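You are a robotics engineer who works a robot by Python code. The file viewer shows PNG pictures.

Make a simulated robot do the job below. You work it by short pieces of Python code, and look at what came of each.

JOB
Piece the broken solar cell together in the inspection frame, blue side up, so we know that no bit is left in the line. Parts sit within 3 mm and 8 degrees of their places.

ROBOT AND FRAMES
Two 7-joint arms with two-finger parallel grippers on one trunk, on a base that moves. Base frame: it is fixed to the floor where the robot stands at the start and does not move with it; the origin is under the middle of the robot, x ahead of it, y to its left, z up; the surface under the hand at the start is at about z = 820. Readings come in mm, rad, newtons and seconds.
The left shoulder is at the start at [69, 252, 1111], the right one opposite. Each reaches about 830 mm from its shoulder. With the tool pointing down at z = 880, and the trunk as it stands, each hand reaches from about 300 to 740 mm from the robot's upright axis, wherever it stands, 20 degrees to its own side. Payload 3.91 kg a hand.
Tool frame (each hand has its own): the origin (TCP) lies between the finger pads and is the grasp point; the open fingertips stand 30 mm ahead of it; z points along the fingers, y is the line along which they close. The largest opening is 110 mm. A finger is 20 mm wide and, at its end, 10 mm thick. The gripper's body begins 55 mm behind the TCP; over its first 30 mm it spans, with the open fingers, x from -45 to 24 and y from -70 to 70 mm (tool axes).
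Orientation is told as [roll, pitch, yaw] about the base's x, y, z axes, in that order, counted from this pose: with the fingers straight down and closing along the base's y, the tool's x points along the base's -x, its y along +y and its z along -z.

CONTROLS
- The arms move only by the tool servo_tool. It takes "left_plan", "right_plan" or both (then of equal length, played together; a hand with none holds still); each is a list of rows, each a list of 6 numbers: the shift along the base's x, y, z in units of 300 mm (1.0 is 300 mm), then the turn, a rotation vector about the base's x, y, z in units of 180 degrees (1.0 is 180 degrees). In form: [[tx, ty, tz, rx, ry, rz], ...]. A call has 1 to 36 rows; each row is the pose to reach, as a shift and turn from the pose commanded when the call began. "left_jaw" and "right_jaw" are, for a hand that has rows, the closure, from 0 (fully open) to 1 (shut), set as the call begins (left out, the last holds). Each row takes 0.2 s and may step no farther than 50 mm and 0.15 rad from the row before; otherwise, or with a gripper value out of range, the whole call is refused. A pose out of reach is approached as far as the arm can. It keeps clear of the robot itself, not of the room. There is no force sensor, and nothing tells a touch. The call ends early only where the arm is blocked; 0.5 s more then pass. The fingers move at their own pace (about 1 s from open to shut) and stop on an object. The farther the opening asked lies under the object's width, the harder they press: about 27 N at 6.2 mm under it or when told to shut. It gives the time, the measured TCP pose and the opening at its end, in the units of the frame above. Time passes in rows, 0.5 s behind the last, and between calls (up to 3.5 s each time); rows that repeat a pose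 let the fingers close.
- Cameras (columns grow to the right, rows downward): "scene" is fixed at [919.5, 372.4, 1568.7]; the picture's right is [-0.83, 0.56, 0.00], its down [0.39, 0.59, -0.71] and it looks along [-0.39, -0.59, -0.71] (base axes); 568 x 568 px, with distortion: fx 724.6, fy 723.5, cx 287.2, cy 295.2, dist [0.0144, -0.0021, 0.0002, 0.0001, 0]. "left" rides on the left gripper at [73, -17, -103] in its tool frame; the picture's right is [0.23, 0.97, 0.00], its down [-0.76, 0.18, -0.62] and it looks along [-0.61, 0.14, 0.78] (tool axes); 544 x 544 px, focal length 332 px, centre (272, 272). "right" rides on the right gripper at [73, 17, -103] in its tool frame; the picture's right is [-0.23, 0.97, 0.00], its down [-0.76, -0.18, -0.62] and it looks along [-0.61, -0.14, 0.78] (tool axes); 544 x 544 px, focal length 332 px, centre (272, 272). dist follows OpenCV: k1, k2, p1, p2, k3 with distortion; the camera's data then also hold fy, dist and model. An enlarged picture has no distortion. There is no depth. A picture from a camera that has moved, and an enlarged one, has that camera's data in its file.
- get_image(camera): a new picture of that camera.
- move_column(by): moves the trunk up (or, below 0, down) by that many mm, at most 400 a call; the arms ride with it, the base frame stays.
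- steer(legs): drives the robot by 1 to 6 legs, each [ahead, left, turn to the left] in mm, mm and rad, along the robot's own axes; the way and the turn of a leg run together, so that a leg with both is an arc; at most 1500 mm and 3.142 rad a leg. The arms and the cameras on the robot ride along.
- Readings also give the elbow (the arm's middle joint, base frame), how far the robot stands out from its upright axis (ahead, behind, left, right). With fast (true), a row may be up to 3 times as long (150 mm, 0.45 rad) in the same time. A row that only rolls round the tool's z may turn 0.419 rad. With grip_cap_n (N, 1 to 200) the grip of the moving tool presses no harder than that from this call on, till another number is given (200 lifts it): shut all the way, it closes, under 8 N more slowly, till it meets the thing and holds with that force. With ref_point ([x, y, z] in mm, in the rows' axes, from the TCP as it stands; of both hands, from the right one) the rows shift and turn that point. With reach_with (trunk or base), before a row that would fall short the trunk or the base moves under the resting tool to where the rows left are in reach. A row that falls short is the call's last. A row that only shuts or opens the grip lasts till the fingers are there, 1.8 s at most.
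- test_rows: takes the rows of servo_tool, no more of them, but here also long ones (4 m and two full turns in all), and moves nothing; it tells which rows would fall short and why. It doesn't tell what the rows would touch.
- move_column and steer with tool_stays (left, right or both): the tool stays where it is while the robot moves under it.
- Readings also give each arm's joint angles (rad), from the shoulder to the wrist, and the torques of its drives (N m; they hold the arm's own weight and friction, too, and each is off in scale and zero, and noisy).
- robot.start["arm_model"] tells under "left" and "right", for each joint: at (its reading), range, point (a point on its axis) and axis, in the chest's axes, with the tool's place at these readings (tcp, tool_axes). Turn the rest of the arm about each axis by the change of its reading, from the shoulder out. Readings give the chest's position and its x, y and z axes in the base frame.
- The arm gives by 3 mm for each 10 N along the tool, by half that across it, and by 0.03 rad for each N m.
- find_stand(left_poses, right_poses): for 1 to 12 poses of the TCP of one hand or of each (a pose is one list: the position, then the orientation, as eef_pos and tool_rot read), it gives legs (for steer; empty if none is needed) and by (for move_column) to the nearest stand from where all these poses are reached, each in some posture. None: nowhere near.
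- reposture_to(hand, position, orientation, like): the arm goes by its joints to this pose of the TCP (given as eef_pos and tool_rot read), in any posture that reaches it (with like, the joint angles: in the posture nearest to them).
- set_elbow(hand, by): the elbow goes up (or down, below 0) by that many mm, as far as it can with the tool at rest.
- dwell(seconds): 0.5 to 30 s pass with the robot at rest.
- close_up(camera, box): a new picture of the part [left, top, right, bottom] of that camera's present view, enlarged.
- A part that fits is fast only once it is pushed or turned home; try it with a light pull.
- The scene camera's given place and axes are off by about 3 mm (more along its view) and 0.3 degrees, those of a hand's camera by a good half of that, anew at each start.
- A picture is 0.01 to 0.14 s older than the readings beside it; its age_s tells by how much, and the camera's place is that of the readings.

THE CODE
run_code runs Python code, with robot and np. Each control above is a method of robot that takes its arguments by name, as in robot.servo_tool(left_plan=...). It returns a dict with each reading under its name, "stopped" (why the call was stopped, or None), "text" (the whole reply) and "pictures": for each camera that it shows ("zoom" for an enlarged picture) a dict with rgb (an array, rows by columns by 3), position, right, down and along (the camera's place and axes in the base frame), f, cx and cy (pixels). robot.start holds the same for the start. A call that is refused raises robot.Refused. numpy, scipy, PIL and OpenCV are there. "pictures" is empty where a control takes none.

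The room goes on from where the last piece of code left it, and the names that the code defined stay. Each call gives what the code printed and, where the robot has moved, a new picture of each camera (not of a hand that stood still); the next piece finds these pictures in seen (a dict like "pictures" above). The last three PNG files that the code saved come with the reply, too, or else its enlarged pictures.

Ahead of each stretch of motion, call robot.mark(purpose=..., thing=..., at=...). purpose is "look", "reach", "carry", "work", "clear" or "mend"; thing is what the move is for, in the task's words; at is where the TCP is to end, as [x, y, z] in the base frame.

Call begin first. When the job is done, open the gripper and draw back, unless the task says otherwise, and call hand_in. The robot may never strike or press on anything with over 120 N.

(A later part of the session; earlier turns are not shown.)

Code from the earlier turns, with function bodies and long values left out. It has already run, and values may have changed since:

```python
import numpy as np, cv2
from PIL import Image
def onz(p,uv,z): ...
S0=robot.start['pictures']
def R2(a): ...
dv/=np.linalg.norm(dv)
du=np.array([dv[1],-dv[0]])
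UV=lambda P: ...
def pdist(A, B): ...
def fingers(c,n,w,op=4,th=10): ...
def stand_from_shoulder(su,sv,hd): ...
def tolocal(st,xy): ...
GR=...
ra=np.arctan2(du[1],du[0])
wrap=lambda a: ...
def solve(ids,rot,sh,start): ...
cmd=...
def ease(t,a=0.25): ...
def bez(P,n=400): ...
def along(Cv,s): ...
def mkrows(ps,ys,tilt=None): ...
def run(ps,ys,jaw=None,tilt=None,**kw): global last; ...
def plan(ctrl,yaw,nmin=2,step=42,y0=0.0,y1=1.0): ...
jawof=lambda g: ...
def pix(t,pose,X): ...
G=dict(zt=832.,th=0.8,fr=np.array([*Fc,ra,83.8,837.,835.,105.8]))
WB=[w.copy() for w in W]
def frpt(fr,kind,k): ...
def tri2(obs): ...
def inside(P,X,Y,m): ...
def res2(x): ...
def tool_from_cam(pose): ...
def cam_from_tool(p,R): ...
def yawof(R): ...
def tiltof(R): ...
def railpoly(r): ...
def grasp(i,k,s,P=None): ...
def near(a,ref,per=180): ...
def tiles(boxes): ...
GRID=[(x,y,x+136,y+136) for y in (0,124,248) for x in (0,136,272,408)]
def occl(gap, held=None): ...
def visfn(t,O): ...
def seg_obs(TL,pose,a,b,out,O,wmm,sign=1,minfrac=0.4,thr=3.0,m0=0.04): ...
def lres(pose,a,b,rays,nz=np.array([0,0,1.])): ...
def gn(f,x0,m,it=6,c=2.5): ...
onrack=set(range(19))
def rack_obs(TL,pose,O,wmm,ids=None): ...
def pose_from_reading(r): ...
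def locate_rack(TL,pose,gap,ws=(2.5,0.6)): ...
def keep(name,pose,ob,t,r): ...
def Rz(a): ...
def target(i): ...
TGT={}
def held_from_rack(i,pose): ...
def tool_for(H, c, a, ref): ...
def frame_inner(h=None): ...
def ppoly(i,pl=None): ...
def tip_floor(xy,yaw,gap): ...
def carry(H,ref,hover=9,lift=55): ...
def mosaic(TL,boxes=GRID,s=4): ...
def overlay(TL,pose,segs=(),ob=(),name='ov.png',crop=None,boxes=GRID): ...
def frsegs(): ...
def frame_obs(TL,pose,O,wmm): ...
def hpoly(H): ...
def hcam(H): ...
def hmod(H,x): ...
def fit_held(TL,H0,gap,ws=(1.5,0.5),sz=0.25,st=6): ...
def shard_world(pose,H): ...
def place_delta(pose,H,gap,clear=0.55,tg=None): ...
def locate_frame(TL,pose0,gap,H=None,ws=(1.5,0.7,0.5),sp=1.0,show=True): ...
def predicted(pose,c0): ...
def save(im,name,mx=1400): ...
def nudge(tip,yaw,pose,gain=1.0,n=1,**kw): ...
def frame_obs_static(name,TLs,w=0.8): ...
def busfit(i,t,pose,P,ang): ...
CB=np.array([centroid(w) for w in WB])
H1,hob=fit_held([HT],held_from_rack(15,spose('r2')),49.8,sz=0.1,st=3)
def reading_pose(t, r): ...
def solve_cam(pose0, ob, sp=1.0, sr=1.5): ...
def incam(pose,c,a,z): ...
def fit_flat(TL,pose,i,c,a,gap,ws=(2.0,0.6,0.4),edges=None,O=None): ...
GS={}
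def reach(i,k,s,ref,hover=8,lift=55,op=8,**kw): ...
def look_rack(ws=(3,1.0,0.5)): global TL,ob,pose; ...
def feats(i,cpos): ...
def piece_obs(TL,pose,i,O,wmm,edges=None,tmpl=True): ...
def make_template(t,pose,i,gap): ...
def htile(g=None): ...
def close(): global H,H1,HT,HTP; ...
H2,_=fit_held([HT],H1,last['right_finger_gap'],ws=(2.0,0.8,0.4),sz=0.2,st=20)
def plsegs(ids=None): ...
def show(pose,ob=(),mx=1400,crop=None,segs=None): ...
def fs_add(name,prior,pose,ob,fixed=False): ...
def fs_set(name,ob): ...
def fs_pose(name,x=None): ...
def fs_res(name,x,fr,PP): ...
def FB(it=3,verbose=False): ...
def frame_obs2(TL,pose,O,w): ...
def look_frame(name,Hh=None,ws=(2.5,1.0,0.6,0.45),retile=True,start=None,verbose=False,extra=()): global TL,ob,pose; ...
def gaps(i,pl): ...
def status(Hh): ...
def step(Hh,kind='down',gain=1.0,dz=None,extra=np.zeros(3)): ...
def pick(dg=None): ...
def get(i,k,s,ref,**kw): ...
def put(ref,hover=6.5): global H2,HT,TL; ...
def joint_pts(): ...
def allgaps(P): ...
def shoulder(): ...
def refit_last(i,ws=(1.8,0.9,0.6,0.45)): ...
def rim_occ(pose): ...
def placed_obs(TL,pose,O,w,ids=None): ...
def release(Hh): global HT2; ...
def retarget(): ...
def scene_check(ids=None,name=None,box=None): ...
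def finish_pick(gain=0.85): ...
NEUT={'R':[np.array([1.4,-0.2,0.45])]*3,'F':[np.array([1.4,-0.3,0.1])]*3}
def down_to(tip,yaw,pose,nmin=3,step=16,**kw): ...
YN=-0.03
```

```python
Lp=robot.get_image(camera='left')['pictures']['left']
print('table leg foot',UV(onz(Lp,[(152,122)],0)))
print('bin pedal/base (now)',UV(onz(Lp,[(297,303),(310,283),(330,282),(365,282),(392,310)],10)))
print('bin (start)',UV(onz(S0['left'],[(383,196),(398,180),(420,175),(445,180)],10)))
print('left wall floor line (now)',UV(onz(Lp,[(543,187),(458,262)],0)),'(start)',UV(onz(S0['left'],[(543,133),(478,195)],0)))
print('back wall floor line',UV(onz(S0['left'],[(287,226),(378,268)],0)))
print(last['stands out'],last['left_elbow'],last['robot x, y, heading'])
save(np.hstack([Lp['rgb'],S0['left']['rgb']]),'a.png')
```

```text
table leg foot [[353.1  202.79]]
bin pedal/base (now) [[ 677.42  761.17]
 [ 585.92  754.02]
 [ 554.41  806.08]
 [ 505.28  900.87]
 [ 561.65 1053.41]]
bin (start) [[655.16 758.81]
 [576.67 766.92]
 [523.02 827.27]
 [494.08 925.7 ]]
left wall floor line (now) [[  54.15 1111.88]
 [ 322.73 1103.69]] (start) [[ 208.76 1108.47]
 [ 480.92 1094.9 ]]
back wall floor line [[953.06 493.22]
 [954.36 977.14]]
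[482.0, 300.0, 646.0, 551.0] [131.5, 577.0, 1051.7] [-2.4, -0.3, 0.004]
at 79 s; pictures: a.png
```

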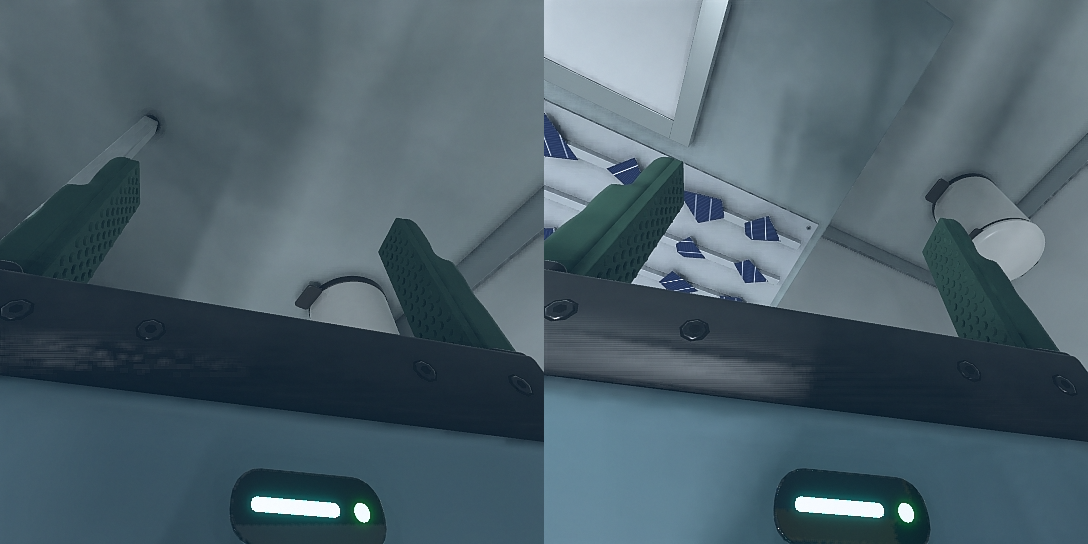

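```python
GR2={0:(1,-7),1:(3,11),2:(2,-8),3:(1,-7.5),4:(2,-0.5),5:(2,-5),6:(2,-9),7:(0,-3),8:(1,5),9:(0,-4),12:(2,0),13:(2,0)}
for i,(k,s) in GR2.items(): print(i,[(ds+s,round(grasp(i,k,s+ds)['q'],1),round(grasp(i,k,s+ds)['rail'],1)) for ds in(-2,-1,0,1,2)])
ORD=[(4,-79,-104),(2,-94,-104),(6,-99,-194),(7,-247,-284),(12,-262,-104),(1,-120,-244),(13,-251,-359),(8,-310,-170),(3,-136,-169),(0,-143,-90),(5,-86,-284),(9,-264,-194)]
def test_stand(st,order):
    hd=np.degrees(st[2])
    for i,p1,p2 in order:
        g=grasp(i,*GR2[i]); a=tolocal(st,g['c'])[0]; b=tolocal(st,TGT[i][0])[0]; y1,y2=p1-hd,p2-hd
        P=[np.r_[cmd['p'][:2],930],np.r_[(cmd['p'][:2]+a)/2,930],np.r_[a,910],np.r_[a,862],np.r_[a,905],np.r_[(2*a+b)/3,915],np.r_[(a+2*b)/3,915],np.r_[b,905],np.r_[b,868]]
        Y=[cmd['yaw']-40,(cmd['yaw']-40+y1)/2,y1,y1,y1,(2*y1+y2)/3,(y1+2*y2)/3,y2,y2]
        t=robot.test_rows(right_plan=mkrows(P,Y))['text']; print(i,a.round(),b.round(),t[:200])
ST=stand_from_shoulder(420,275,-28); print(ST,UV(ST[None,:2])); test_stand(ST,ORD)
Image.fromarray(np.zeros((8,8,3),np.uint8)).save('a.png')
```

```text
0 [(-9, np.float64(-5.6), np.float64(0.6)), (-8, np.float64(-6.6), np.float64(1.2)), (-7, np.float64(-7.6), np.float64(1.8)), (-6, np.float64(-8.6), np.float64(2.4)), (-5, np.float64(-9.6), np.float64(3.0))]
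1 [(9, np.float64(7.3), np.float64(9.2)), (10, np.float64(6.3), np.float64(8.9)), (11, np.float64(5.3), np.float64(8.6)), (12, np.float64(4.3), np.float64(8.4)), (13, np.float64(3.3), np.float64(8.1))]
2 [(-10, np.float64(-3.4), np.float64(3.6)), (-9, np.float64(-4.4), np.float64(3.8)), (-8, np.float64(-5.4), np.float64(3.9)), (-7, np.float64(-6.4), np.float64(4.1)), (-6, np.float64(-7.4), np.float64(4.3))]
3 [(-9.5, np.float64(9.7), np.float64(1.9)), (-8.5, np.float64(9.7), np.float64(2.6)), (-7.5, np.float64(9.7), np.float64(3.2)), (-6.5, np.float64(9.7), np.float64(3.9)), (-5.5, np.float64(9.7), np.float64(4.6))]
4 [(-2.5, np.float64(-5.0), np.float64(0.8)), (-1.5, np.float64(-6.0), np.float64(1.3)), (-0.5, np.float64(-7.0), np.float64(1.7)), (0.5, np.float64(-8.0), np.float64(2.1)), (1.5, np.float64(-9.0), np.float64(2.5))]
5 [(-7, np.float64(-4.1), np.float64(0.7)), (-6, np.float64(-5.1), np.float64(1.0)), (-5, np.float64(-6.1), np.float64(1.3)), (-4, np.float64(-7.1), np.float64(1.6)), (-3, np.float64(-8.1), np.float64(1.9))]
6 [(-11, np.float64(-2.7), np.float64(6.4)), (-10, np.float64(-3.7), np.float64(6.5)), (-9, np.float64(-4.7), np.float64(6.6)), (-8, np.float64(-5.7), np.float64(6.6)), (-7, np.float64(-6.7), np.float64(6.7))]
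7 [(-5, np.float64(5.9), np.float64(2.1)), (-4, np.float64(4.9), np.float64(2.7)), (-3, np.float64(3.9), np.float64(3.3)), (-2, np.float64(2.9), np.float64(3.9)), (-1, np.float64(1.9), np.float64(4.5))]
8 [(3, np.float64(7.6), np.float64(3.4)), (4, np.float64(6.6), np.float64(3.0)), (5, np.float64(5.6), np.float64(2.5)), (6, np.float64(4.6), np.float64(2.1)), (7, np.float64(3.6), np.float64(1.7))]
9 [(-6, np.float64(-2.3), np.float64(4.0)), (-5, np.float64(-3.3), np.float64(4.4)), (-4, np.float64(-4.3), np.float64(4.7)), (-3, np.float64(-5.3), np.float64(5.0)), (-2, np.float64(-6.3), np.float64(5.4))]
12 [(-2, np.float64(-1.8), np.float64(2.3)), (-1, np.float64(-2.8), np.float64(2.7)), (0, np.float64(-3.8), np.float64(3.1)), (1, np.float64(-4.8), np.float64(3.5)), (2, np.float64(-5.8), np.float64(3.9))]
13 [(-2, np.float64(-1.8), np.float64(3.6)), (-1, np.float64(-2.8), np.float64(4.2)), (0, np.float64(-3.8), np.float64(4.7)), (1, np.float64(-4.8), np.float64(5.2)), (2, np.float64(-5.8), np.float64(5.8))]
[593.07 395.61  -0.74] [[477.77 529.13]]
4 [ 466. -170.] [ 272. -490.] every row is in reach
2 [ 545. -322.] [ 317. -574.] every row is in reach
6 [ 521. -436.] [ 215. -641.] every row is in reach
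7 [ 491. -360.] [ 155. -550.] right hand would fall short: row 3, 4, 5, 6, 7, 8, 9 (row 3: joint 7 at its end (1 is at the shoulder); short by 37.0 mm and 2.007 rad; another posture of the arm reaches the last pose; with reach_wit
12 [ 377. -320.] [ 136. -530.] right hand would fall short: row 3, 4, 5, 6, 7 (row 3: joint 7 at its end (1 is at the shoulder); short by 23.0 mm and 1.518 rad; another posture of the arm reaches the last pose; with reach_with the 
1 [ 593. -418.] [ 205. -539.] right hand would fall short: row 8, 9 (row 8: joint 7 at its end (1 is at the shoulder); short by 65.0 mm and 2.635 rad; another posture of the arm reaches the last pose; with reach_with the robot loo
13 [ 336. -239.] [ 185. -569.] right hand would fall short: row 3, 4, 5, 6, 7, 8, 9 (row 3: joint 7 at its end (1 is at the shoulder); short by 15.0 mm and 1.414 rad; another posture of the arm reaches the last pose; with reach_wit
8 [ 447. -277.] [ 189. -620.] right hand would fall short: row 3, 4, 5, 6, 7 (row 3: joint 7 at its end (1 is at the shoulder); short by 8.0 mm and 0.698 rad; another posture of the arm reaches the last pose; with reach_with the r
3 [ 512. -253.] [ 243. -514.] every row is in reach
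0 [ 638. -493.] [ 214. -489.] every row is in reach
5 [ 565. -520.] [ 167. -591.] right hand would fall short: row 7, 8, 9 (row 7: joint 7 at its end (1 is at the shoulder); short by 83.0 mm and 3.124 rad; another posture of the arm reaches the last pose; with reach_with the robot 
9 [ 407. -203.] [ 295. -595.] right hand would fall short: row 3, 4, 5, 6, 7, 8 (row 3: joint 7 at its end (1 is at the shoulder); short by 6.0 mm and 1.239 rad; another posture of the arm reaches the last pose; with reach_with th
at 79 s; pictures: scene, a.png
```

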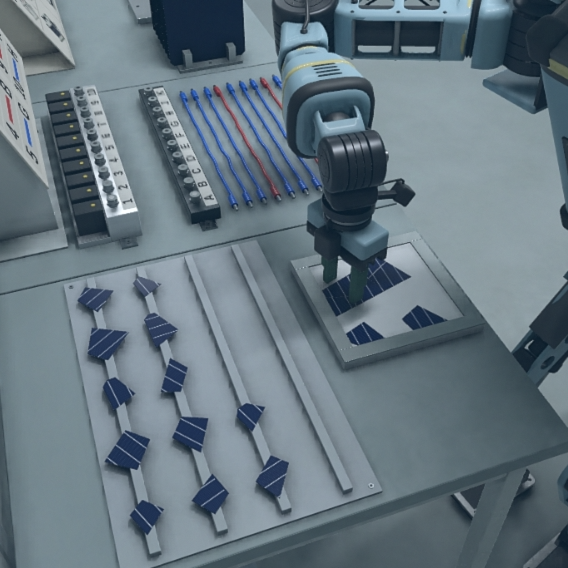

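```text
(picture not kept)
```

```python
def mkrows(ps,ys,tilt=None):
    return [[*map(float,(p-cmd['p'])/300),0.0,0.0,float((y-cmd['yaw'])/180)] for p,y in zip(ps,ys)]
test_stand(ST,ORD)
```

```text
4 [ 466. -170.] [ 272. -490.] every row is in reach
2 [ 545. -322.] [ 317. -574.] every row is in reach
6 [ 521. -436.] [ 215. -641.] every row is in reach
7 [ 491. -360.] [ 155. -550.] every row is in reach
12 [ 377. -320.] [ 136. -530.] every row is in reach
1 [ 593. -418.] [ 205. -539.] every row is in reach
13 [ 336. -239.] [ 185. -569.] right hand would fall short: row 6, 7, 8 (row 6: joint 4 at its end (1 is at the shoulder); short by 86.0 mm and 0.454 rad; another posture of the arm reaches the last pose; with reach_with the robot 
8 [ 447. -277.] [ 189. -620.] every row is in reach
3 [ 512. -253.] [ 243. -514.] every row is in reach
0 [ 638. -493.] [ 214. -489.] every row is in reach
5 [ 565. -520.] [ 167. -591.] every row is in reach
9 [ 407. -203.] [ 295. -595.] every row is in reach
at 79 s; pictures: scene
```

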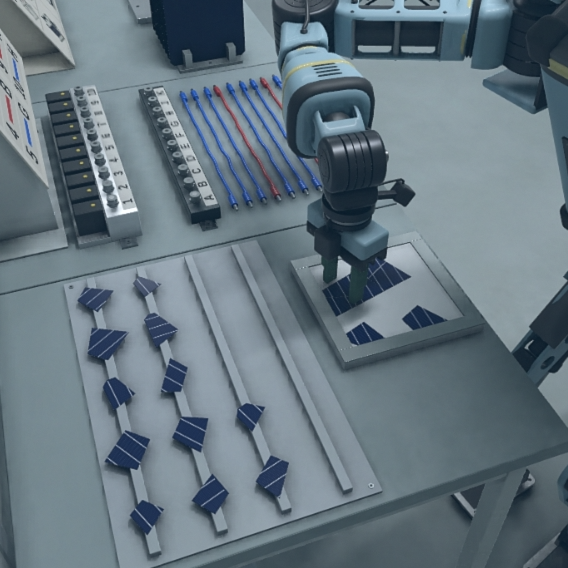

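```python
e=cmd['p']+[0,0,75]
robot.mark(purpose='clear',thing='solar cell shard',at=[float(v) for v in e])
ps,ys=plan([e],cmd['yaw'],nmin=4); run(ps,ys)
robot.mark(purpose='reach',thing='solar cell shards on the far rails',at=[float(v) for v in np.r_[CB[4],942]])
r=robot.set_elbow(hand='left',by=-170); print(r['text'])
```

```text
t 79.8 stop None cmd [ 434.63 -204.    943.19] 5.44 pos [ 435.5 -205.   942.8] rot [0.17 0.   5.39] gap 43.9 q [ 2.15  0.87 -1.57  2.11 -1.51  1.59 -1.99] chest [51.7, 0.2, 1117.2]
time: 83.5
left_eef_pos: [209.6, 339.8, 679.5]
left_tool_rot: [-0.002, 0.002, 0.002]
left_finger_gap: 110.3
left_joint angles: [-0.182, 0.841, -0.052, 2.382, 0.576, -1.487, 0.604]
left_joint torques: [0.73, 7.95, 2.88, 5.54, 0.13, -0.04, 0.11]
left_elbow: [-53.5, 499.7, 921.3]
left hand out of reach, approached as far as the arm can: row 1
right_eef_pos: [435.7, -205.1, 942.6]
right_tool_rot: [0.004, 0.0, 0.092]
right_finger_gap: 43.9
right_joint angles: [2.136, 0.866, -1.574, 2.105, -1.513, 1.585, -1.995]
right_joint torques: [14.33, 0.11, 8.46, -0.46, -0.07, -0.04, 0.02]
right_elbow: [307.4, -486.6, 1124.8]
trunk travel left (down, up): [-375.0, 139.0]
robot x, y, heading: [-2.4, -0.3, 0.004]
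stands out: [482.0, 299.0, 580.0, 550.0]
chest position: [51.5, -1.0, 1120.4]
chest axes: [[0.8752, 0.0, -0.4837], [0.0, 1.0, 0.0], [0.4837, 0.0, 0.8752]]
at 84 s; pictures: scene, right
```

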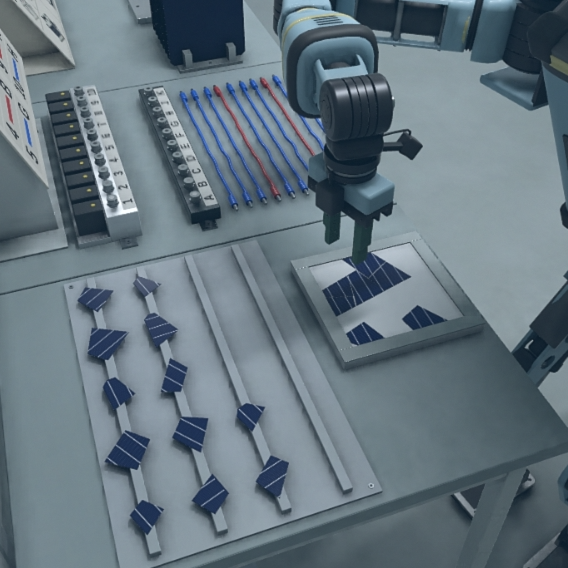

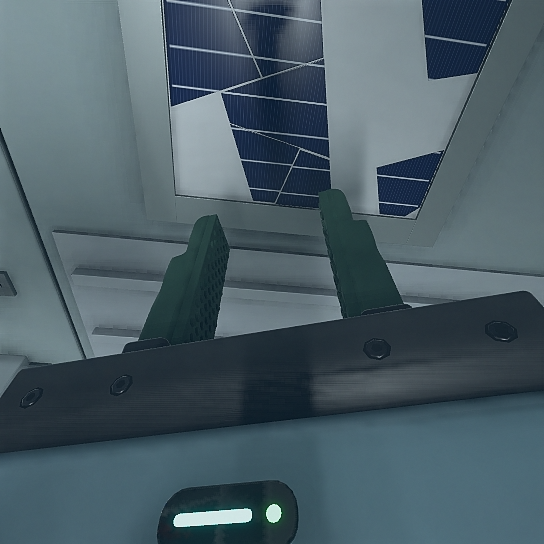

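```python
cl=np.array([210,340,680.]); el=np.array([130,320,470.])
pl=[cl+(el-cl)*s for s in ease(np.arange(1,9)/8,0.3)]
lrows=[[*map(float,(p-cl)/300),0,0,0] for p in pl]
t=robot.test_rows(left_plan=lrows)['text']; print(t)
if 'every row' in t:
    r=robot.servo_tool(left_plan=lrows); print(r['text'])
```

```text
every row is in reach
time: 85.5
left_eef_pos: [130.5, 320.9, 469.4]
left_tool_rot: [0.0, 0.0, 0.002]
left_finger_gap: 110.3
left_joint angles: [-0.131, 0.553, -0.344, 1.728, 0.248, -0.944, 0.469]
left_joint torques: [-2.97, 5.55, 1.31, 4.63, 0.07, 0.01, 0.08]
left_elbow: [-79.8, 415.2, 861.7]
right_eef_pos: [435.6, -205.2, 942.7]
right_tool_rot: [0.003, 0.0, 0.094]
right_finger_gap: 43.9
right_joint angles: [2.136, 0.866, -1.574, 2.105, -1.513, 1.585, -1.995]
right_joint torques: [14.21, 0.58, 8.8, -0.46, -0.04, -0.06, 0.01]
right_elbow: [307.4, -486.6, 1124.8]
left joints allow a turn about the tool's z of: [5.236, -1.745]
trunk travel left (down, up): [-375.0, 139.0]
robot x, y, heading: [-2.4, -0.3, 0.004]
stands out: [482.0, 299.0, 495.0, 550.0]
chest position: [51.4, -1.0, 1120.4]
chest axes: [[0.8753, 0.0, -0.4836], [0.0, 1.0, 0.0], [0.4836, 0.0, 0.8753]]
at 86 s; pictures: scene, left
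```

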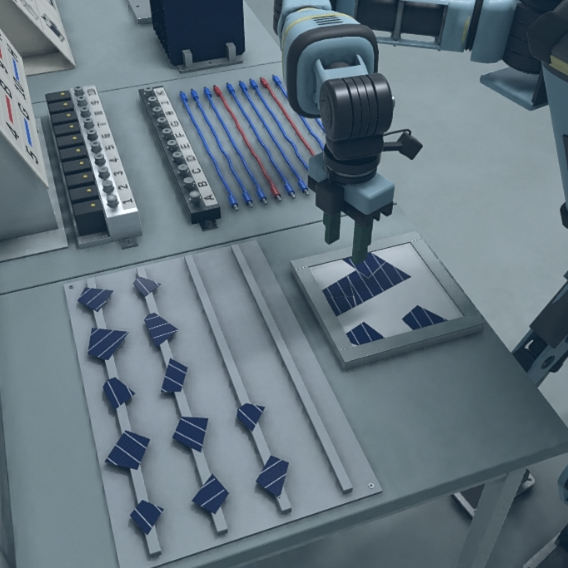

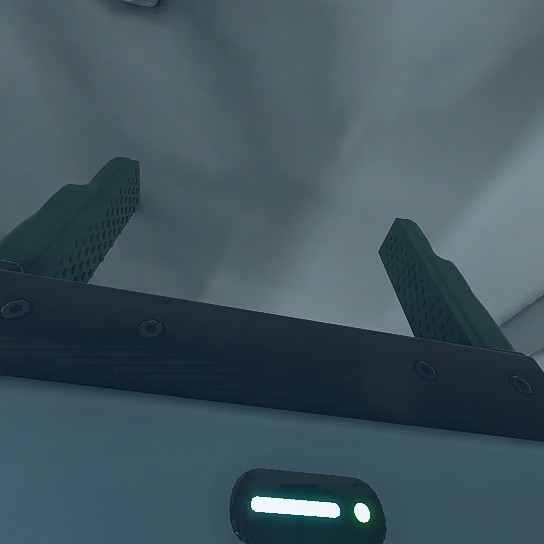

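```python
for zz in (250,300,350,400): print(zz,UV(onz(S0['left'],[(465,250)],zz)))
def leg_to(xy,hd,pose_):
    th=hd-pose_[2]; d=R2(pose_[2]).T@(np.array(xy)-pose_[:2])
    V=np.eye(2) if abs(th)<1e-4 else np.array([[np.sin(th)/th,-(1-np.cos(th))/th],[(1-np.cos(th))/th,np.sin(th)/th]])
    a=np.linalg.solve(V,d); return [float(a[0]),float(a[1]),float(th)]
B0=np.array(r['robot x, y, heading']); ST=stand_from_shoulder(420,275,-28)
lg=leg_to(130*du+500*dv,ST[2],B0); print(lg)
r=robot.steer(legs=[lg]); print(r['text']); B1=np.array(r['robot x, y, heading']); print(UV(B1[None,:2]),np.degrees(B1[2]-ra))
```

```text
250 [[ 622.51 1019.54]]
300 [[608.03 972.25]]
350 [[593.55 924.95]]
400 [[579.06 877.66]]
[73.88947157451302, 524.908407141375, -0.7407807089796973]
time: 90.7
left_eef_pos: [565.7, 597.8, 469.8]
left_tool_rot: [0.001, 0.0, -0.74]
left_finger_gap: 110.3
left_joint angles: [-0.131, 0.555, -0.344, 1.73, 0.25, -0.946, 0.469]
left_joint torques: [-3.26, 4.85, 1.74, 4.9, 0.07, 0.0, 0.09]
left_elbow: [479.1, 814.0, 862.7]
right_eef_pos: [434.8, 5.8, 942.3]
right_tool_rot: [0.002, 0.0, -0.647]
right_finger_gap: 43.9
right_joint angles: [2.136, 0.866, -1.574, 2.105, -1.513, 1.585, -1.995]
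right_joint torques: [14.79, 0.6, 8.94, -0.79, -0.09, -0.12, -0.02]
right_elbow: [152.3, -115.8, 1123.7]
trunk travel left (down, up): [-376.0, 139.0]
robot x, y, heading: [251.6, 446.8, -0.745]
stands out: [482.0, 299.0, 495.0, 550.0]
chest position: [290.7, 417.0, 1120.0]
chest axes: [[0.6446, -0.5919, -0.4838], [0.6766, 0.7364, 0.0006], [0.3559, -0.3277, 0.8752]]
[[134.18 494.9 ]] -28.470930686053123
at 91 s; pictures: scene, right, left
```

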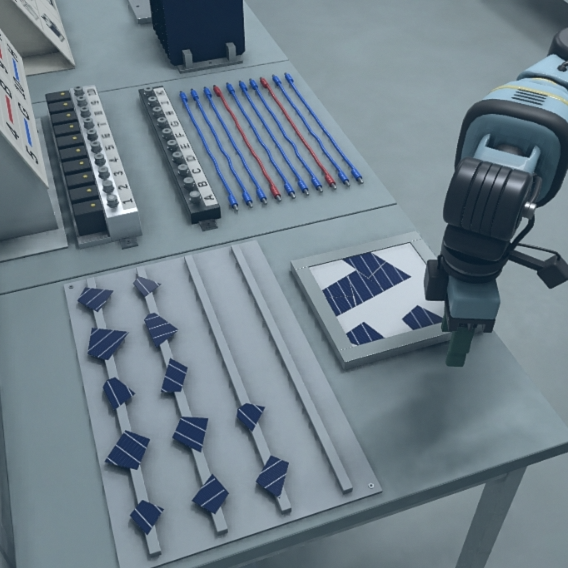

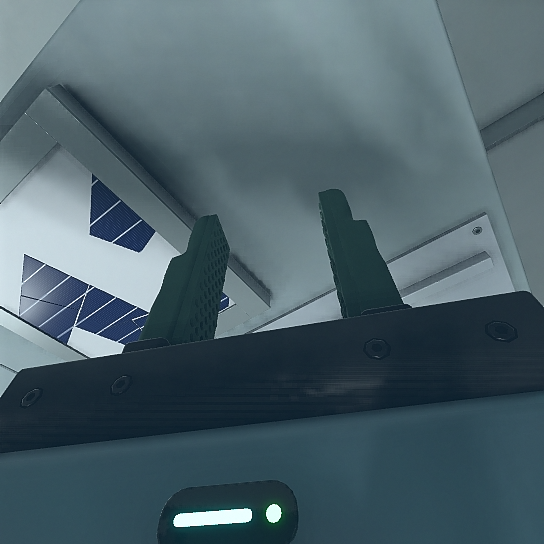

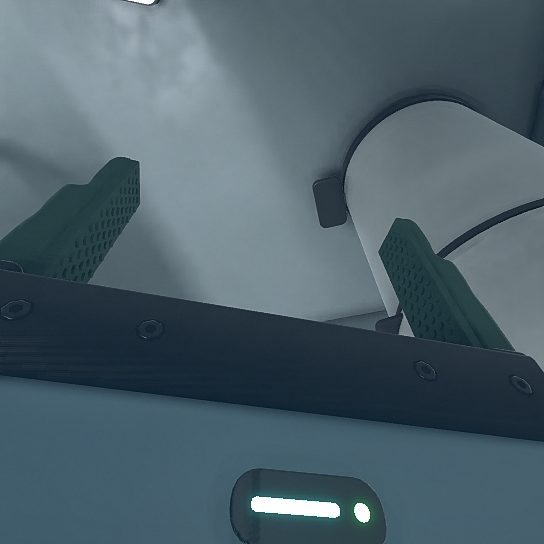

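```python
Lp=seen['left']
def circ(P):
    A=np.c_[2*P,np.ones(len(P))]; s=np.linalg.lstsq(A,(P**2).sum(1),rcond=None)[0]; return s[:2],np.sqrt(s[2]+s[:2]@s[:2])
print('base',circ(UV(onz(Lp,[(343,180),(352,145),(380,116),(430,95),(462,98)],0))))
print('pedal',UV(onz(Lp,[(313,181),(322,227)],20)))
for zz in (280,320,360,400): print(zz,UV(onz(Lp,[(440,255),(490,220),(543,201),(400,315)],zz)).round().tolist())
print('left foot (local)',tolocal(B1,onz(Lp,[(112,0),(158,3)],20)[:,:2]))
print('left finger uv',UV(np.array(r['left_eef_pos'])[None,:2]+R2(B1[2])@[0,75]))
```

```text
base (array([621.52, 924.62]), np.float64(129.0258931874964))
pedal [[576.9  745.76]
 [672.82 745.2 ]]
280 [[579.0, 859.0], [547.0, 906.0], [538.0, 953.0], [663.0, 815.0]]
320 [[545.0, 843.0], [518.0, 883.0], [510.0, 923.0], [618.0, 804.0]]
360 [[511.0, 826.0], [488.0, 860.0], [481.0, 894.0], [572.0, 794.0]]
400 [[477.0, 810.0], [458.0, 837.0], [453.0, 865.0], [527.0, 783.0]]
left foot (local) [[ 95.74 104.55]
 [ 85.09 162.29]]
left finger uv [[437.34 784.34]]
at 91 s; pictures: none, as the robot has not moved
```

```python
lg=leg_to(ST[:2],B1[2],B1); lg[2]=0.0; print(lg)
r=robot.steer(legs=[lg]); print(r['text']); B2=np.array(r['robot x, y, heading']); print(UV(B2[None,:2]),np.degrees(B2[2]-ra))
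last=r
# the commanded pose rides with the base
dth=B2[2]-B0[2]; cmd['p']=np.r_[B2[:2]+R2(dth)@(cmd['p'][:2]-B0[:2]),cmd['p'][2]]; cmd['yaw']+=np.degrees(dth); print(cmd,'shoulder',UV(shoulder()[None]))
TL=tiles(GRID); p0=reading_pose(TL[0],last)
def racksegs():
    o=[]
    for j in onrack:
        P=np.c_[WB[j],np.full(len(WB[j]),G['zt'])]; o+=[(P[k],P[(k+1)%len(P)],(255,128,0)) for k in range(len(P))]
    return o
show(p0,segs=racksegs())
```

```text
[285.7136572329884, 193.87578767308992, 0.0]
time: 97.2
left_eef_pos: [827.8, 560.0, 468.9]
left_tool_rot: [0.001, 0.0, -0.74]
left_finger_gap: 110.3
left_joint angles: [-0.131, 0.555, -0.344, 1.73, 0.25, -0.946, 0.469]
left_joint torques: [-2.86, 5.6, 1.74, 4.94, 0.13, -0.01, 0.1]
left_elbow: [740.3, 774.7, 862.8]
right_eef_pos: [694.6, -31.9, 942.2]
right_tool_rot: [0.002, 0.0, -0.647]
right_finger_gap: 43.9
right_joint angles: [2.136, 0.866, -1.574, 2.105, -1.513, 1.585, -1.995]
right_joint torques: [14.03, 0.5, 8.59, -0.37, -0.11, -0.06, -0.02]
right_elbow: [412.3, -152.1, 1125.2]
trunk travel left (down, up): [-376.0, 139.0]
robot x, y, heading: [514.1, 413.1, -0.742]
stands out: [482.0, 299.0, 495.0, 550.0]
chest position: [551.5, 378.0, 1120.6]
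chest axes: [[0.6446, -0.5921, -0.4836], [0.6765, 0.7364, 0.0], [0.3562, -0.3272, 0.8753]]
stopped in leg 1: the robot was blocked (the scanner: something stands in the base's way); the commanded pose is now the measured one
[[396.92 526.69]] -28.299043347513877
{'p': array([696.8 , -33.11, 943.19]), 'yaw': np.float64(-37.30230785244804), 'tilt': array([0., 0.])} shoulder [[337.51 271.78]]
at 97 s; pictures: scene, right, left, a.png
```

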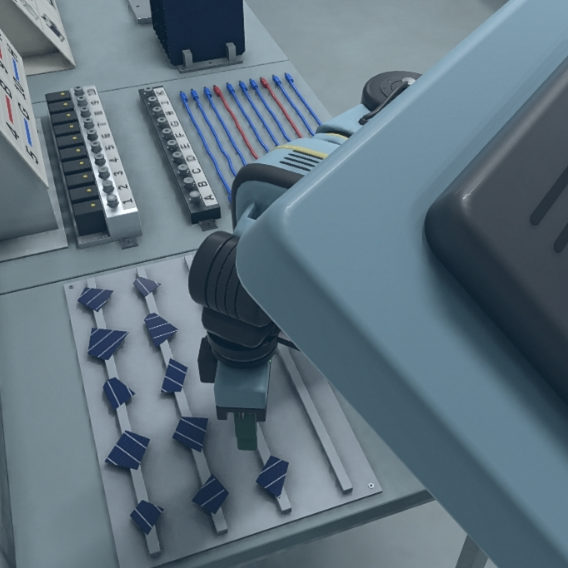

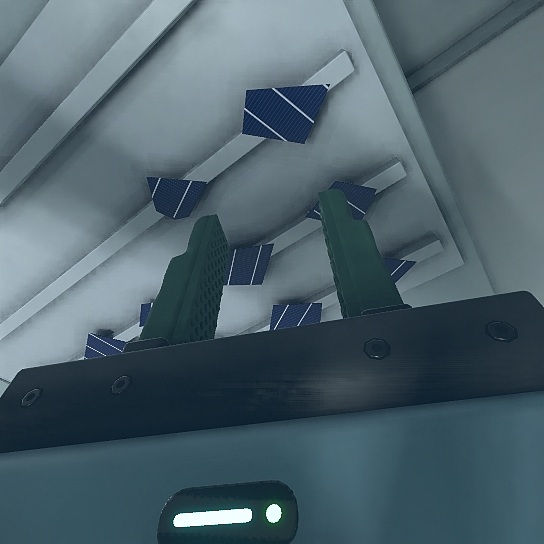

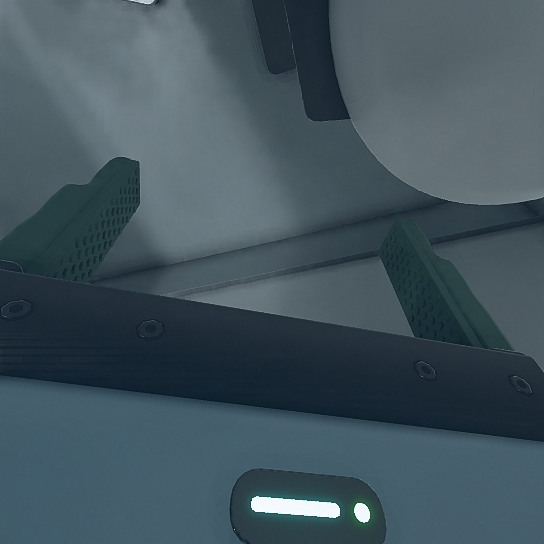

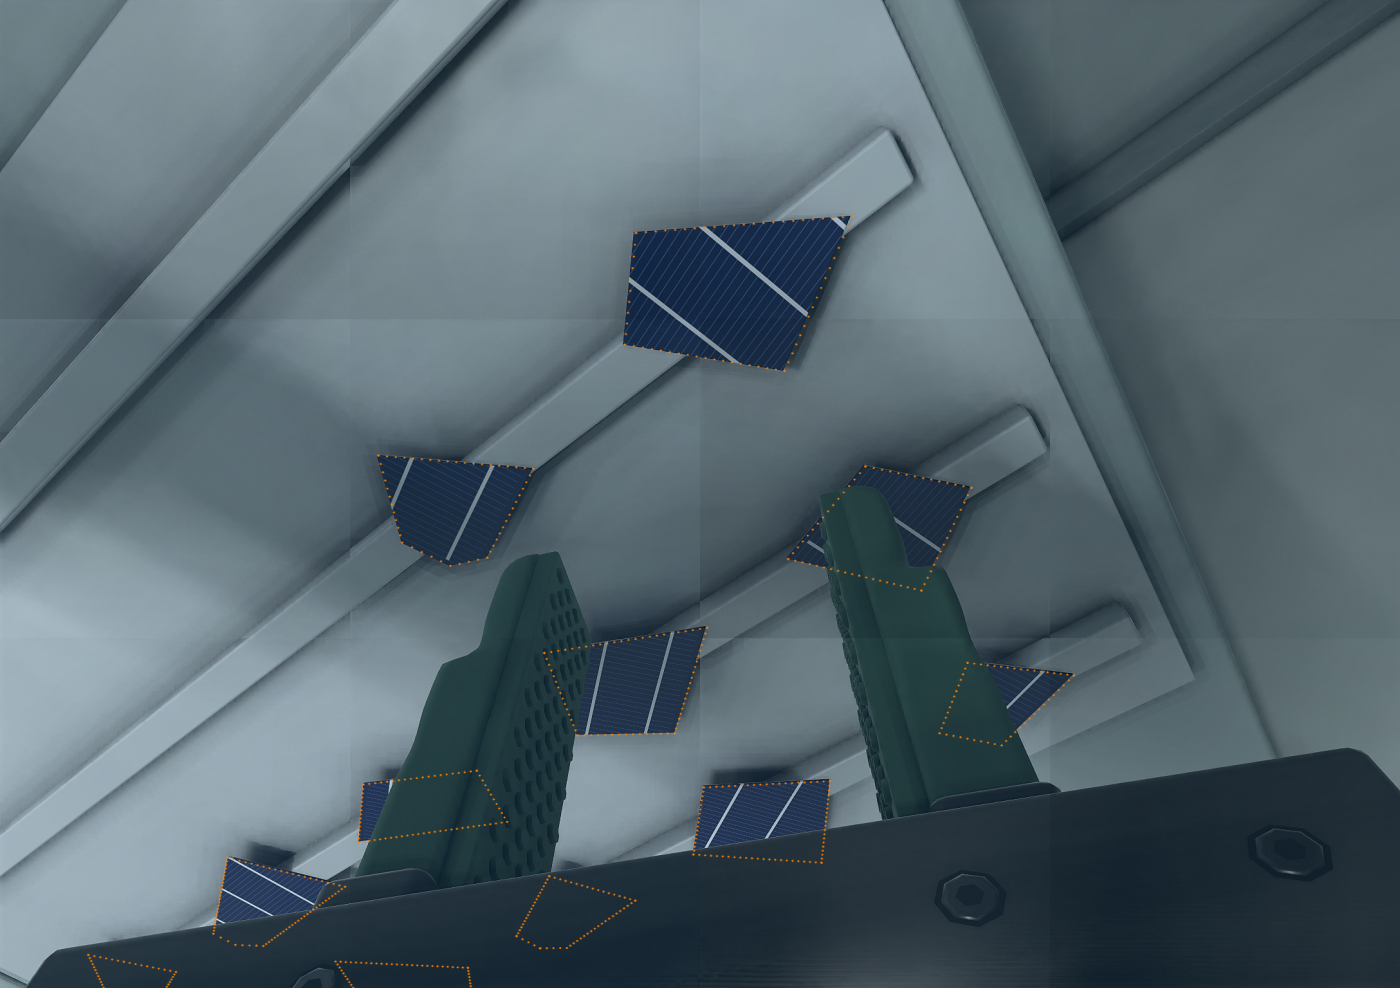

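```python
print('pedal corner now',UV(onz(seen['left'],[(268,72)],20)))
cmd['p']=np.array(last['right_eef_pos'],float); cmd['yaw']=float(np.degrees(last['right_tool_rot'][2]))
GS.update(c=CB[4],psi=0)
p0=reading_pose(TL[0],last); pose=p0; O=occl(43.9)
for w in (3,1,0.5):
    ob=rack_obs(TL,pose,O,w); pose,x,r_,sd=solve_cam(p0,ob,sp=2.0)
p,R=tool_from_cam(pose); print(len(ob),np.sqrt((r_**2).mean()),x,'tip-cmd',p+[0,0,30]-cmd['p'],yawof(R)-cmd['yaw'])
sh=shoulder()[:2]
print({i:(round(np.linalg.norm(CB[i]-sh)),round(np.linalg.norm(TGT[i][0]-sh))) for i in sorted(onrack)})
GR.update({i:[v] for i,v in GR2.items()})
gA=[2,3,4,6,7,8,9,12,13]; a=solve(gA,3,sh,cmd['yaw']); print(a[0],[(i,round(p),round(q)) for i,p,q in a[1]]); ORDA=a[1]
test_stand(np.zeros(3),ORDA)
for hd in (-14,-10):
    st=np.r_[B2[:2],np.radians(hd)+ra]; shb=st[:2]+R2(st[2])@[68.3,-251.5]; print(hd,{i:(round(np.linalg.norm(CB[i]-shb)),round(np.linalg.norm(TGT[i][0]-shb))) for i in (0,1,5)})
Image.fromarray(np.zeros((8,8,3),np.uint8)).save('a.png')
```

```text
pedal corner now [[661.22 740.75]]
26 0.4702527177198235 [ 0.23  0.39 -0.06 -2.27 -1.48 -1.63] tip-cmd [ 1.45 -0.51  1.25] -0.16890141939580872
{0: (669, 292), 1: (609, 322), 2: (557, 426), 3: (517, 331), 4: (487, 338), 5: (618, 343), 6: (553, 410), 7: (495, 302), 8: (448, 379), 9: (416, 424), 12: (383, 274), 13: (345, 334)}
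1287.4317949642066 [(13, -71, -179), (7, -247, -284), (2, -274, -284), (9, -264, -194), (12, -262, -104), (6, -99, -194), (4, -259, -284), (8, -310, -170), (3, -136, -169)]
13 [681.  -7.] [ 348. -150.] every row is in reach
7 [ 715. -201.] [ 338. -116.] every row is in reach
2 [ 780. -209.] [ 442. -242.] every row is in reach
9 [758. -29.] [ 412. -243.] every row is in reach
12 [658. -94.] [338. -88.] every row is in reach
6 [ 686. -277.] [ 322. -223.] every row is in reach
4 [824. -43.] [ 465. -150.] every row is in reach
8 [ 738. -110.] [ 317. -190.] every row is in reach
3 [ 802. -136.] [ 427. -148.] every row is in reach
-14 {0: (620, 272), 1: (556, 309), 5: (574, 341)}
-10 {0: (609, 271), 1: (543, 310), 5: (564, 346)}
at 97 s; pictures: scene, a.png
```

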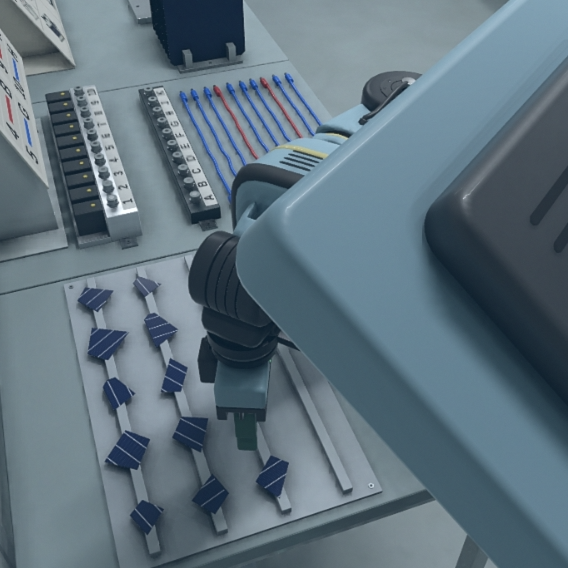

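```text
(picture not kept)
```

```python
def plan(ctrl,yaw,nmin=2,step=42,y0=0.0,y1=1.0):
    Cv=bez([cmd['p']]+list(ctrl)); sh=shoulder()[:2]; d=Cv[:,:2]-sh; r=np.linalg.norm(d,axis=1)
    if r.min()<min(280,r[0],r[-1])-0.5:
        s=np.r_[0,np.cumsum(np.linalg.norm(np.diff(Cv[:,:2],axis=0),axis=1))]; s/=s[-1]; b=4*s*(1-s); lim=min(280,r[0],r[-1])
        k=np.max((lim-r)[5:-5]/np.maximum(b[5:-5],0.02)); Cv[:,:2]+=d/r[:,None]*(k*b)[:,None]
    for N in range(nmin,37):
        t=np.arange(N+1)/N; ps=along(Cv,ease(t,0.3)); ys=cmd['yaw']+(yaw-cmd['yaw'])*ease((t-y0)/(y1-y0),0.15)
        if np.linalg.norm(np.diff(ps,axis=0),axis=1).max()<=step and np.abs(np.diff(ys)).max()<=8.4: return ps[1:],ys[1:]
    raise Exception('too long')
def reach(i,k,s,ref,hover=8,lift=55,op=8,**kw):
    g=grasp(i,k,s); g.update(i=i,k=k,s=s,psi=near(np.degrees(np.arctan2(g['n'][1],g['n'][0]))-90,ref)); GS.clear(); GS.update(g)
    nb=min([pdist(f,WB[j]) for f in fingers(g['c'],g['n'],g['w'],op=op/2+1,th=11) for j in onrack if j!=i]+[99])
    print('shard',i,'w %.1f q %.1f rail %.1f psi %.1f neighbour %.1f'%(g['w'],g['q'],g['rail'],g['psi'],nb))
    if nb<1.5: print('neighbour too near'); return None
    e=np.r_[g['c'],G['zt']+hover+30]-np.mean(NEUT['R'],0); s0=cmd['p']; up=np.r_[s0[:2],max(s0[2],924)]
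    ps,ys=plan([up,up,e+[0,0,lift-hover],e+[0,0,lift-hover],e],g['psi']-YN,nmin=7,y0=0.1 if s0[2]<900 else 0,y1=0.92)
    tt=robot.test_rows(right_plan=mkrows(ps,ys))
    if 'every row' not in tt['text']: print(tt['text']); return None
    robot.mark(purpose='reach',thing='solar cell shard',at=[float(v) for v in e-[0,0,hover+2.7]])
    return run(ps,ys,jaw=jawof(g['w']+op),**kw)
NEUT={'R':[np.array([1.3,-0.6,1.1])],'F':[]}
get(13,2,0,-71)
```

```text
shard 13 w 42.8 q -3.8 rail 4.7 psi -71.5 neighbour 17.7
t 98.8 stop None cmd [679.92  -6.82 872.26] -71.48 pos [680.7  -8.  872.2] rot [  0.     0.   -71.51] gap 51.4 q [ 2.01  0.87 -1.66  2.19 -1.69  1.48 -1.3 ] chest [552.0, 377.8, 1120.7]
rack fit n 15 pieces [4, 9, 12, 13] rms 0.44 x [-0.59  0.51  0.29 -1.15 -0.89 -0.5 ] sd [0.03 0.06 0.09 1.01 0.75 0.61] []
tip [680.92  -7.81 842.85] -71.56 [-0.09 -0.  ] tip-cmd [ 1.   -0.99  0.58] | to grasp [ 0.29  0.41 10.18] dyaw 0.05
delta [  0.3    0.39 -10.18] dyaw 0.02 expected drift [0.08 0.11 0.14]
t 100.1 stop None cmd [680.13  -6.54 861.94] -71.46 pos [681.1  -6.7 861.3] rot [  0.     0.   -71.45] gap 51.4 q [ 1.99  0.86 -1.67  2.19 -1.72  1.47 -1.3 ] chest [552.0, 377.8, 1120.7]
rack fit n 13 pieces [9, 12, 13] rms 0.54 x [-0.37  0.51  0.19 -1.56 -0.18 -0.26] sd [0.03 0.07 0.1  0.99 1.05 0.85] []
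tip [681.65  -6.99 832.75] -71.46 [-0.11 -0.05] tip-cmd [ 1.52 -0.45  0.82] | to grasp [-0.27 -0.55  0.09] dyaw -0.05
rail clearance 5.0
template [('e', 0, [0.02, 0.05]), ('e', 1, [-0.09, -0.04]), ('e', 2, [0.02, 0.06]), ('e', 3, [-0.04, 0.0]), ('b', 1, [0.1, 0.13]), ('b', 0, [0.03, -0.01]), ('b', 3, [0.09, 0.13]), ('b', 2, [0.02, -0.0])]
t 101.1 stop None cmd [680.13  -6.54 861.94] -71.46 pos [681.2  -6.6 861.3] rot [  0.     0.   -71.45] gap 42.4 q [ 1.99  0.86 -1.67  2.19 -1.72  1.47 -1.3 ] chest [552.0, 377.8, 1120.7]
held: n 8 rms 0.08 x [-0.09  0.54 -0.01  2.12  0.82  4.37] sd [0.08 0.04 0.14 3.99 3.64 2.21]
    []
width 42.8 held t [-0.36  2.35 -2.62]
at 101 s; pictures: scene, right, a.png
```

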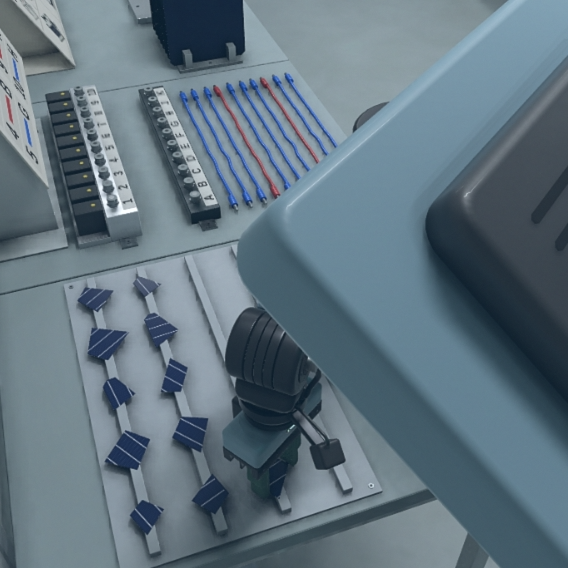

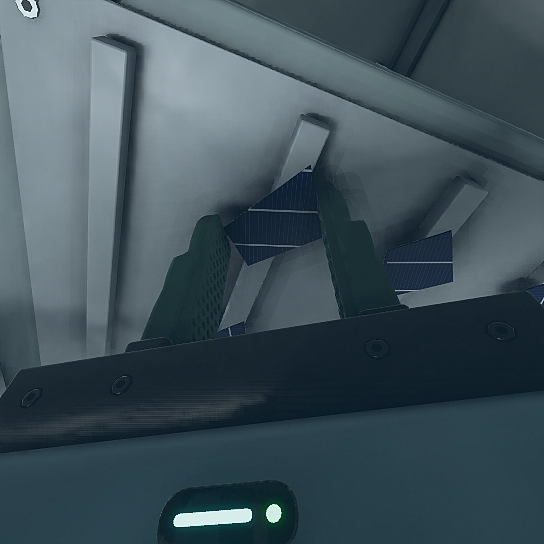

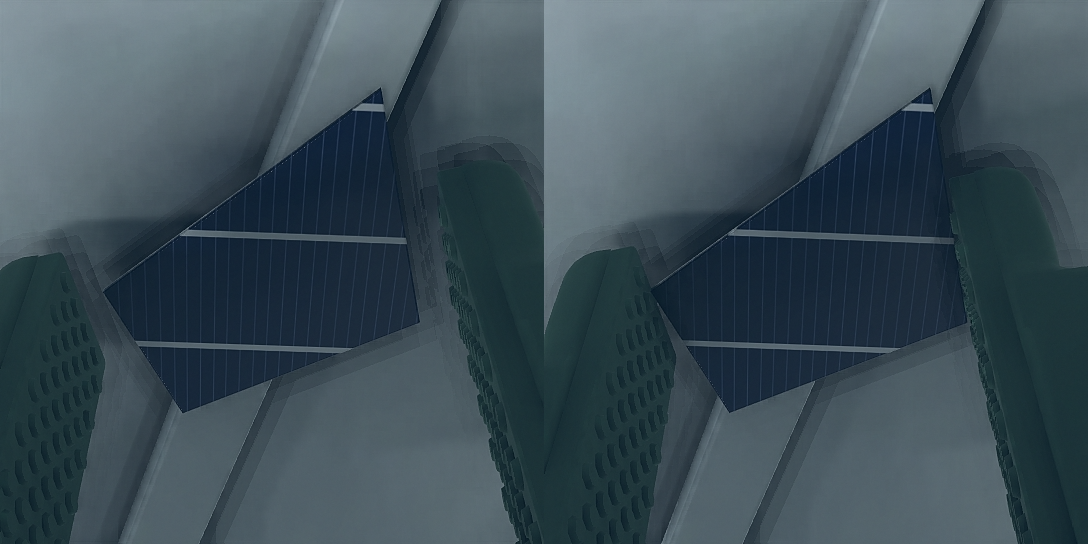

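```python
OFFP=np.array([1.2,-0.5,0.6]); NEUT['F']=[OFFP.copy()]; put(-179)
```

```text
t 105.4 stop None cmd [ 346.89 -147.13  873.63] -178.78 pos [ 347.7 -148.3  874.5] rot [   0.23    0.06 -178.82] gap 42.4 q [ 2.02  2.01 -1.68  2.24 -1.66  1.43 -0.53] chest [551.3, 376.2, 1116.3]
held: n 8 rms 0.90 x [ -0.    -0.26   0.09 -15.97  -4.29 -12.83] sd [0.08 0.04 0.14 3.94 3.87 2.21]
    [('e', 1, [0.04, 0.24]), ('e', 2, [0.04, 0.12])]
p13_44 n 78 frame edges [0, 1, 2] pieces [10, 11, 14, 15, 17] med 0.37 bad 0 x [ 0.13  0.26 -0.46  1.71  2.63 -1.99] sd [0.11 0.12 0.14]
  tip [ 348.62 -147.91  845.08] -178.93 [-0.15  0.09] tip-cmd [ 1.73 -0.78  1.46]
shard err [ 0.52 -0.01] 0.58 deg tilt [0.94 0.08] tip above support 7.32 shard top above floor 10.39
delta [-0.5   0.01 -6.27] dyaw -0.66 expected drift [-0.15  0.08 -0.24]
t 106.4 stop None cmd [ 346.54 -147.19  867.59] -179.43 pos [ 347.1 -148.   868.3] rot [   0.29    0.   -179.34] gap 42.4 q [ 2.01  2.01 -1.69  2.24 -1.67  1.41 -0.52] chest [551.4, 376.2, 1116.3]
p13_45 n 74 frame edges [0, 1, 2] pieces [10, 11, 15, 17] med 0.37 bad 0 x [ 0.4  -0.12  0.69  0.97  1.   -0.55] sd [0.11 0.12 0.14]
  tip [ 347.96 -147.87  839.59] -179.43 [-0.17  0.09] tip-cmd [ 1.41 -0.67  2.  ]
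  commanded [-0.35 -0.07 -6.03] -0.66 moved [-0.67  0.04 -5.49] -0.50 dq [ -9.   0. -14.  -2. -10. -20.   9.] tau [0.93, 1.05, 8.56, 0.12]
shard err [-0.17  0.03] 0.09 deg tilt [0.96 0.08] tip above support 1.81 shard top above floor 4.88
  gaps if dropped now {11: 0.66}
at 106 s; pictures: scene, right, a.png
```

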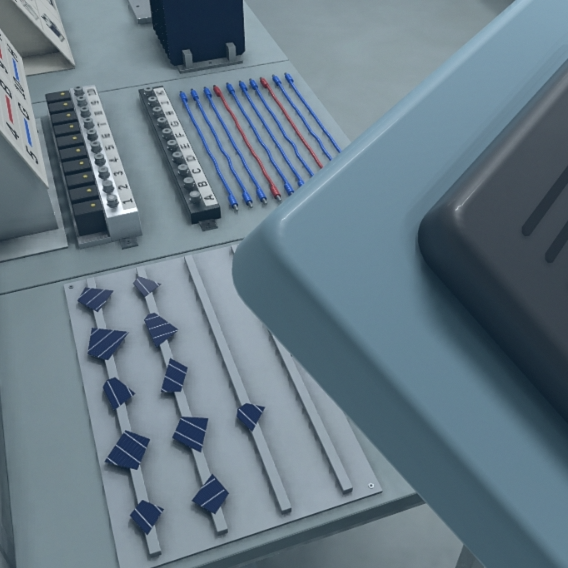

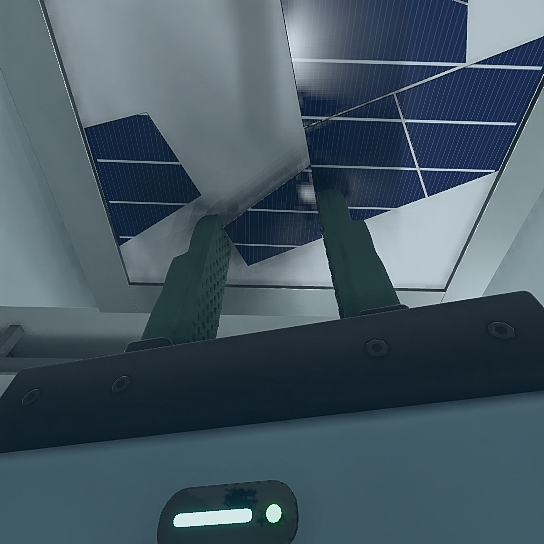

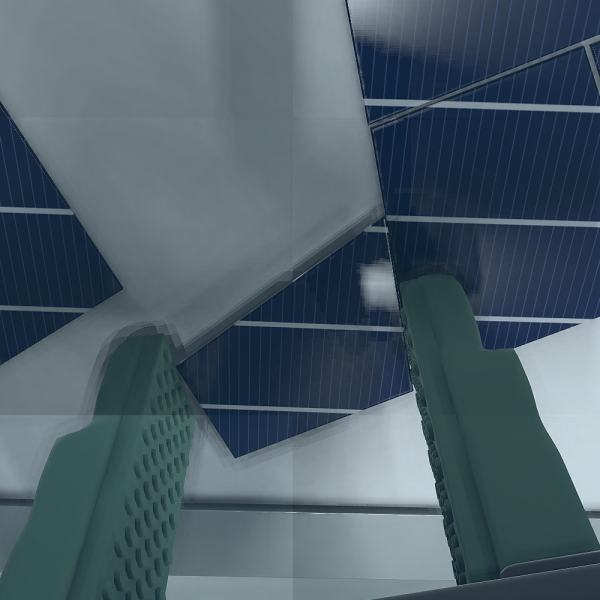

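```python
HT=htile()
def held_report(Hh,t,w=0.8):
    hb=piece_obs([t],hcam(Hh),Hh['i'],occl(last['right_finger_gap']),w)
    print([(o[0][0],o[0][2],lres(hcam(Hh),o[1],o[2],o[3]).round(2).tolist()) for o in hb])
held_report(H1,HT); held_report(H2,HT)
ims=[]
for Hh in (H1,H2):
    im=cv2.resize(np.clip(HT['rgb']*1.6,0,255).astype(np.uint8),None,fx=1.5,fy=1.5,interpolation=cv2.INTER_CUBIC)
    for key,a,b,out in feats(13,hcam(Hh)[0]):
        for q in pix(HT,hcam(Hh),a+np.linspace(0,1,8)[:,None]*(b-a)): cv2.circle(im,tuple(np.round(((q+.5)*1.5-.5)*16).astype(int)),16,(255,0,0),-1,cv2.LINE_AA,4)
    ims.append(im[80:680,100:700])
save(np.hstack(ims),'a.png')
```

```text
[('e', 0, [0.01, -0.01]), ('e', 1, [-0.03, 0.09]), ('e', 2, [0.56, 0.58]), ('e', 3, [-0.05, -0.02]), ('b', 1, [-0.0, -0.01]), ('b', 0, [0.0, -0.0]), ('b', 3, [-0.0, -0.01]), ('b', 2, [-0.01, -0.0])]
[('e', 0, [-0.02, 0.03]), ('e', 1, [0.09, 0.42]), ('e', 2, [0.04, 0.11]), ('e', 3, [-0.11, -0.01]), ('b', 1, [-0.04, -0.01]), ('b', 0, [-0.03, -0.0]), ('b', 3, [-0.05, 0.01]), ('b', 2, [-0.05, 0.02])]
at 106 s; pictures: a.png
```

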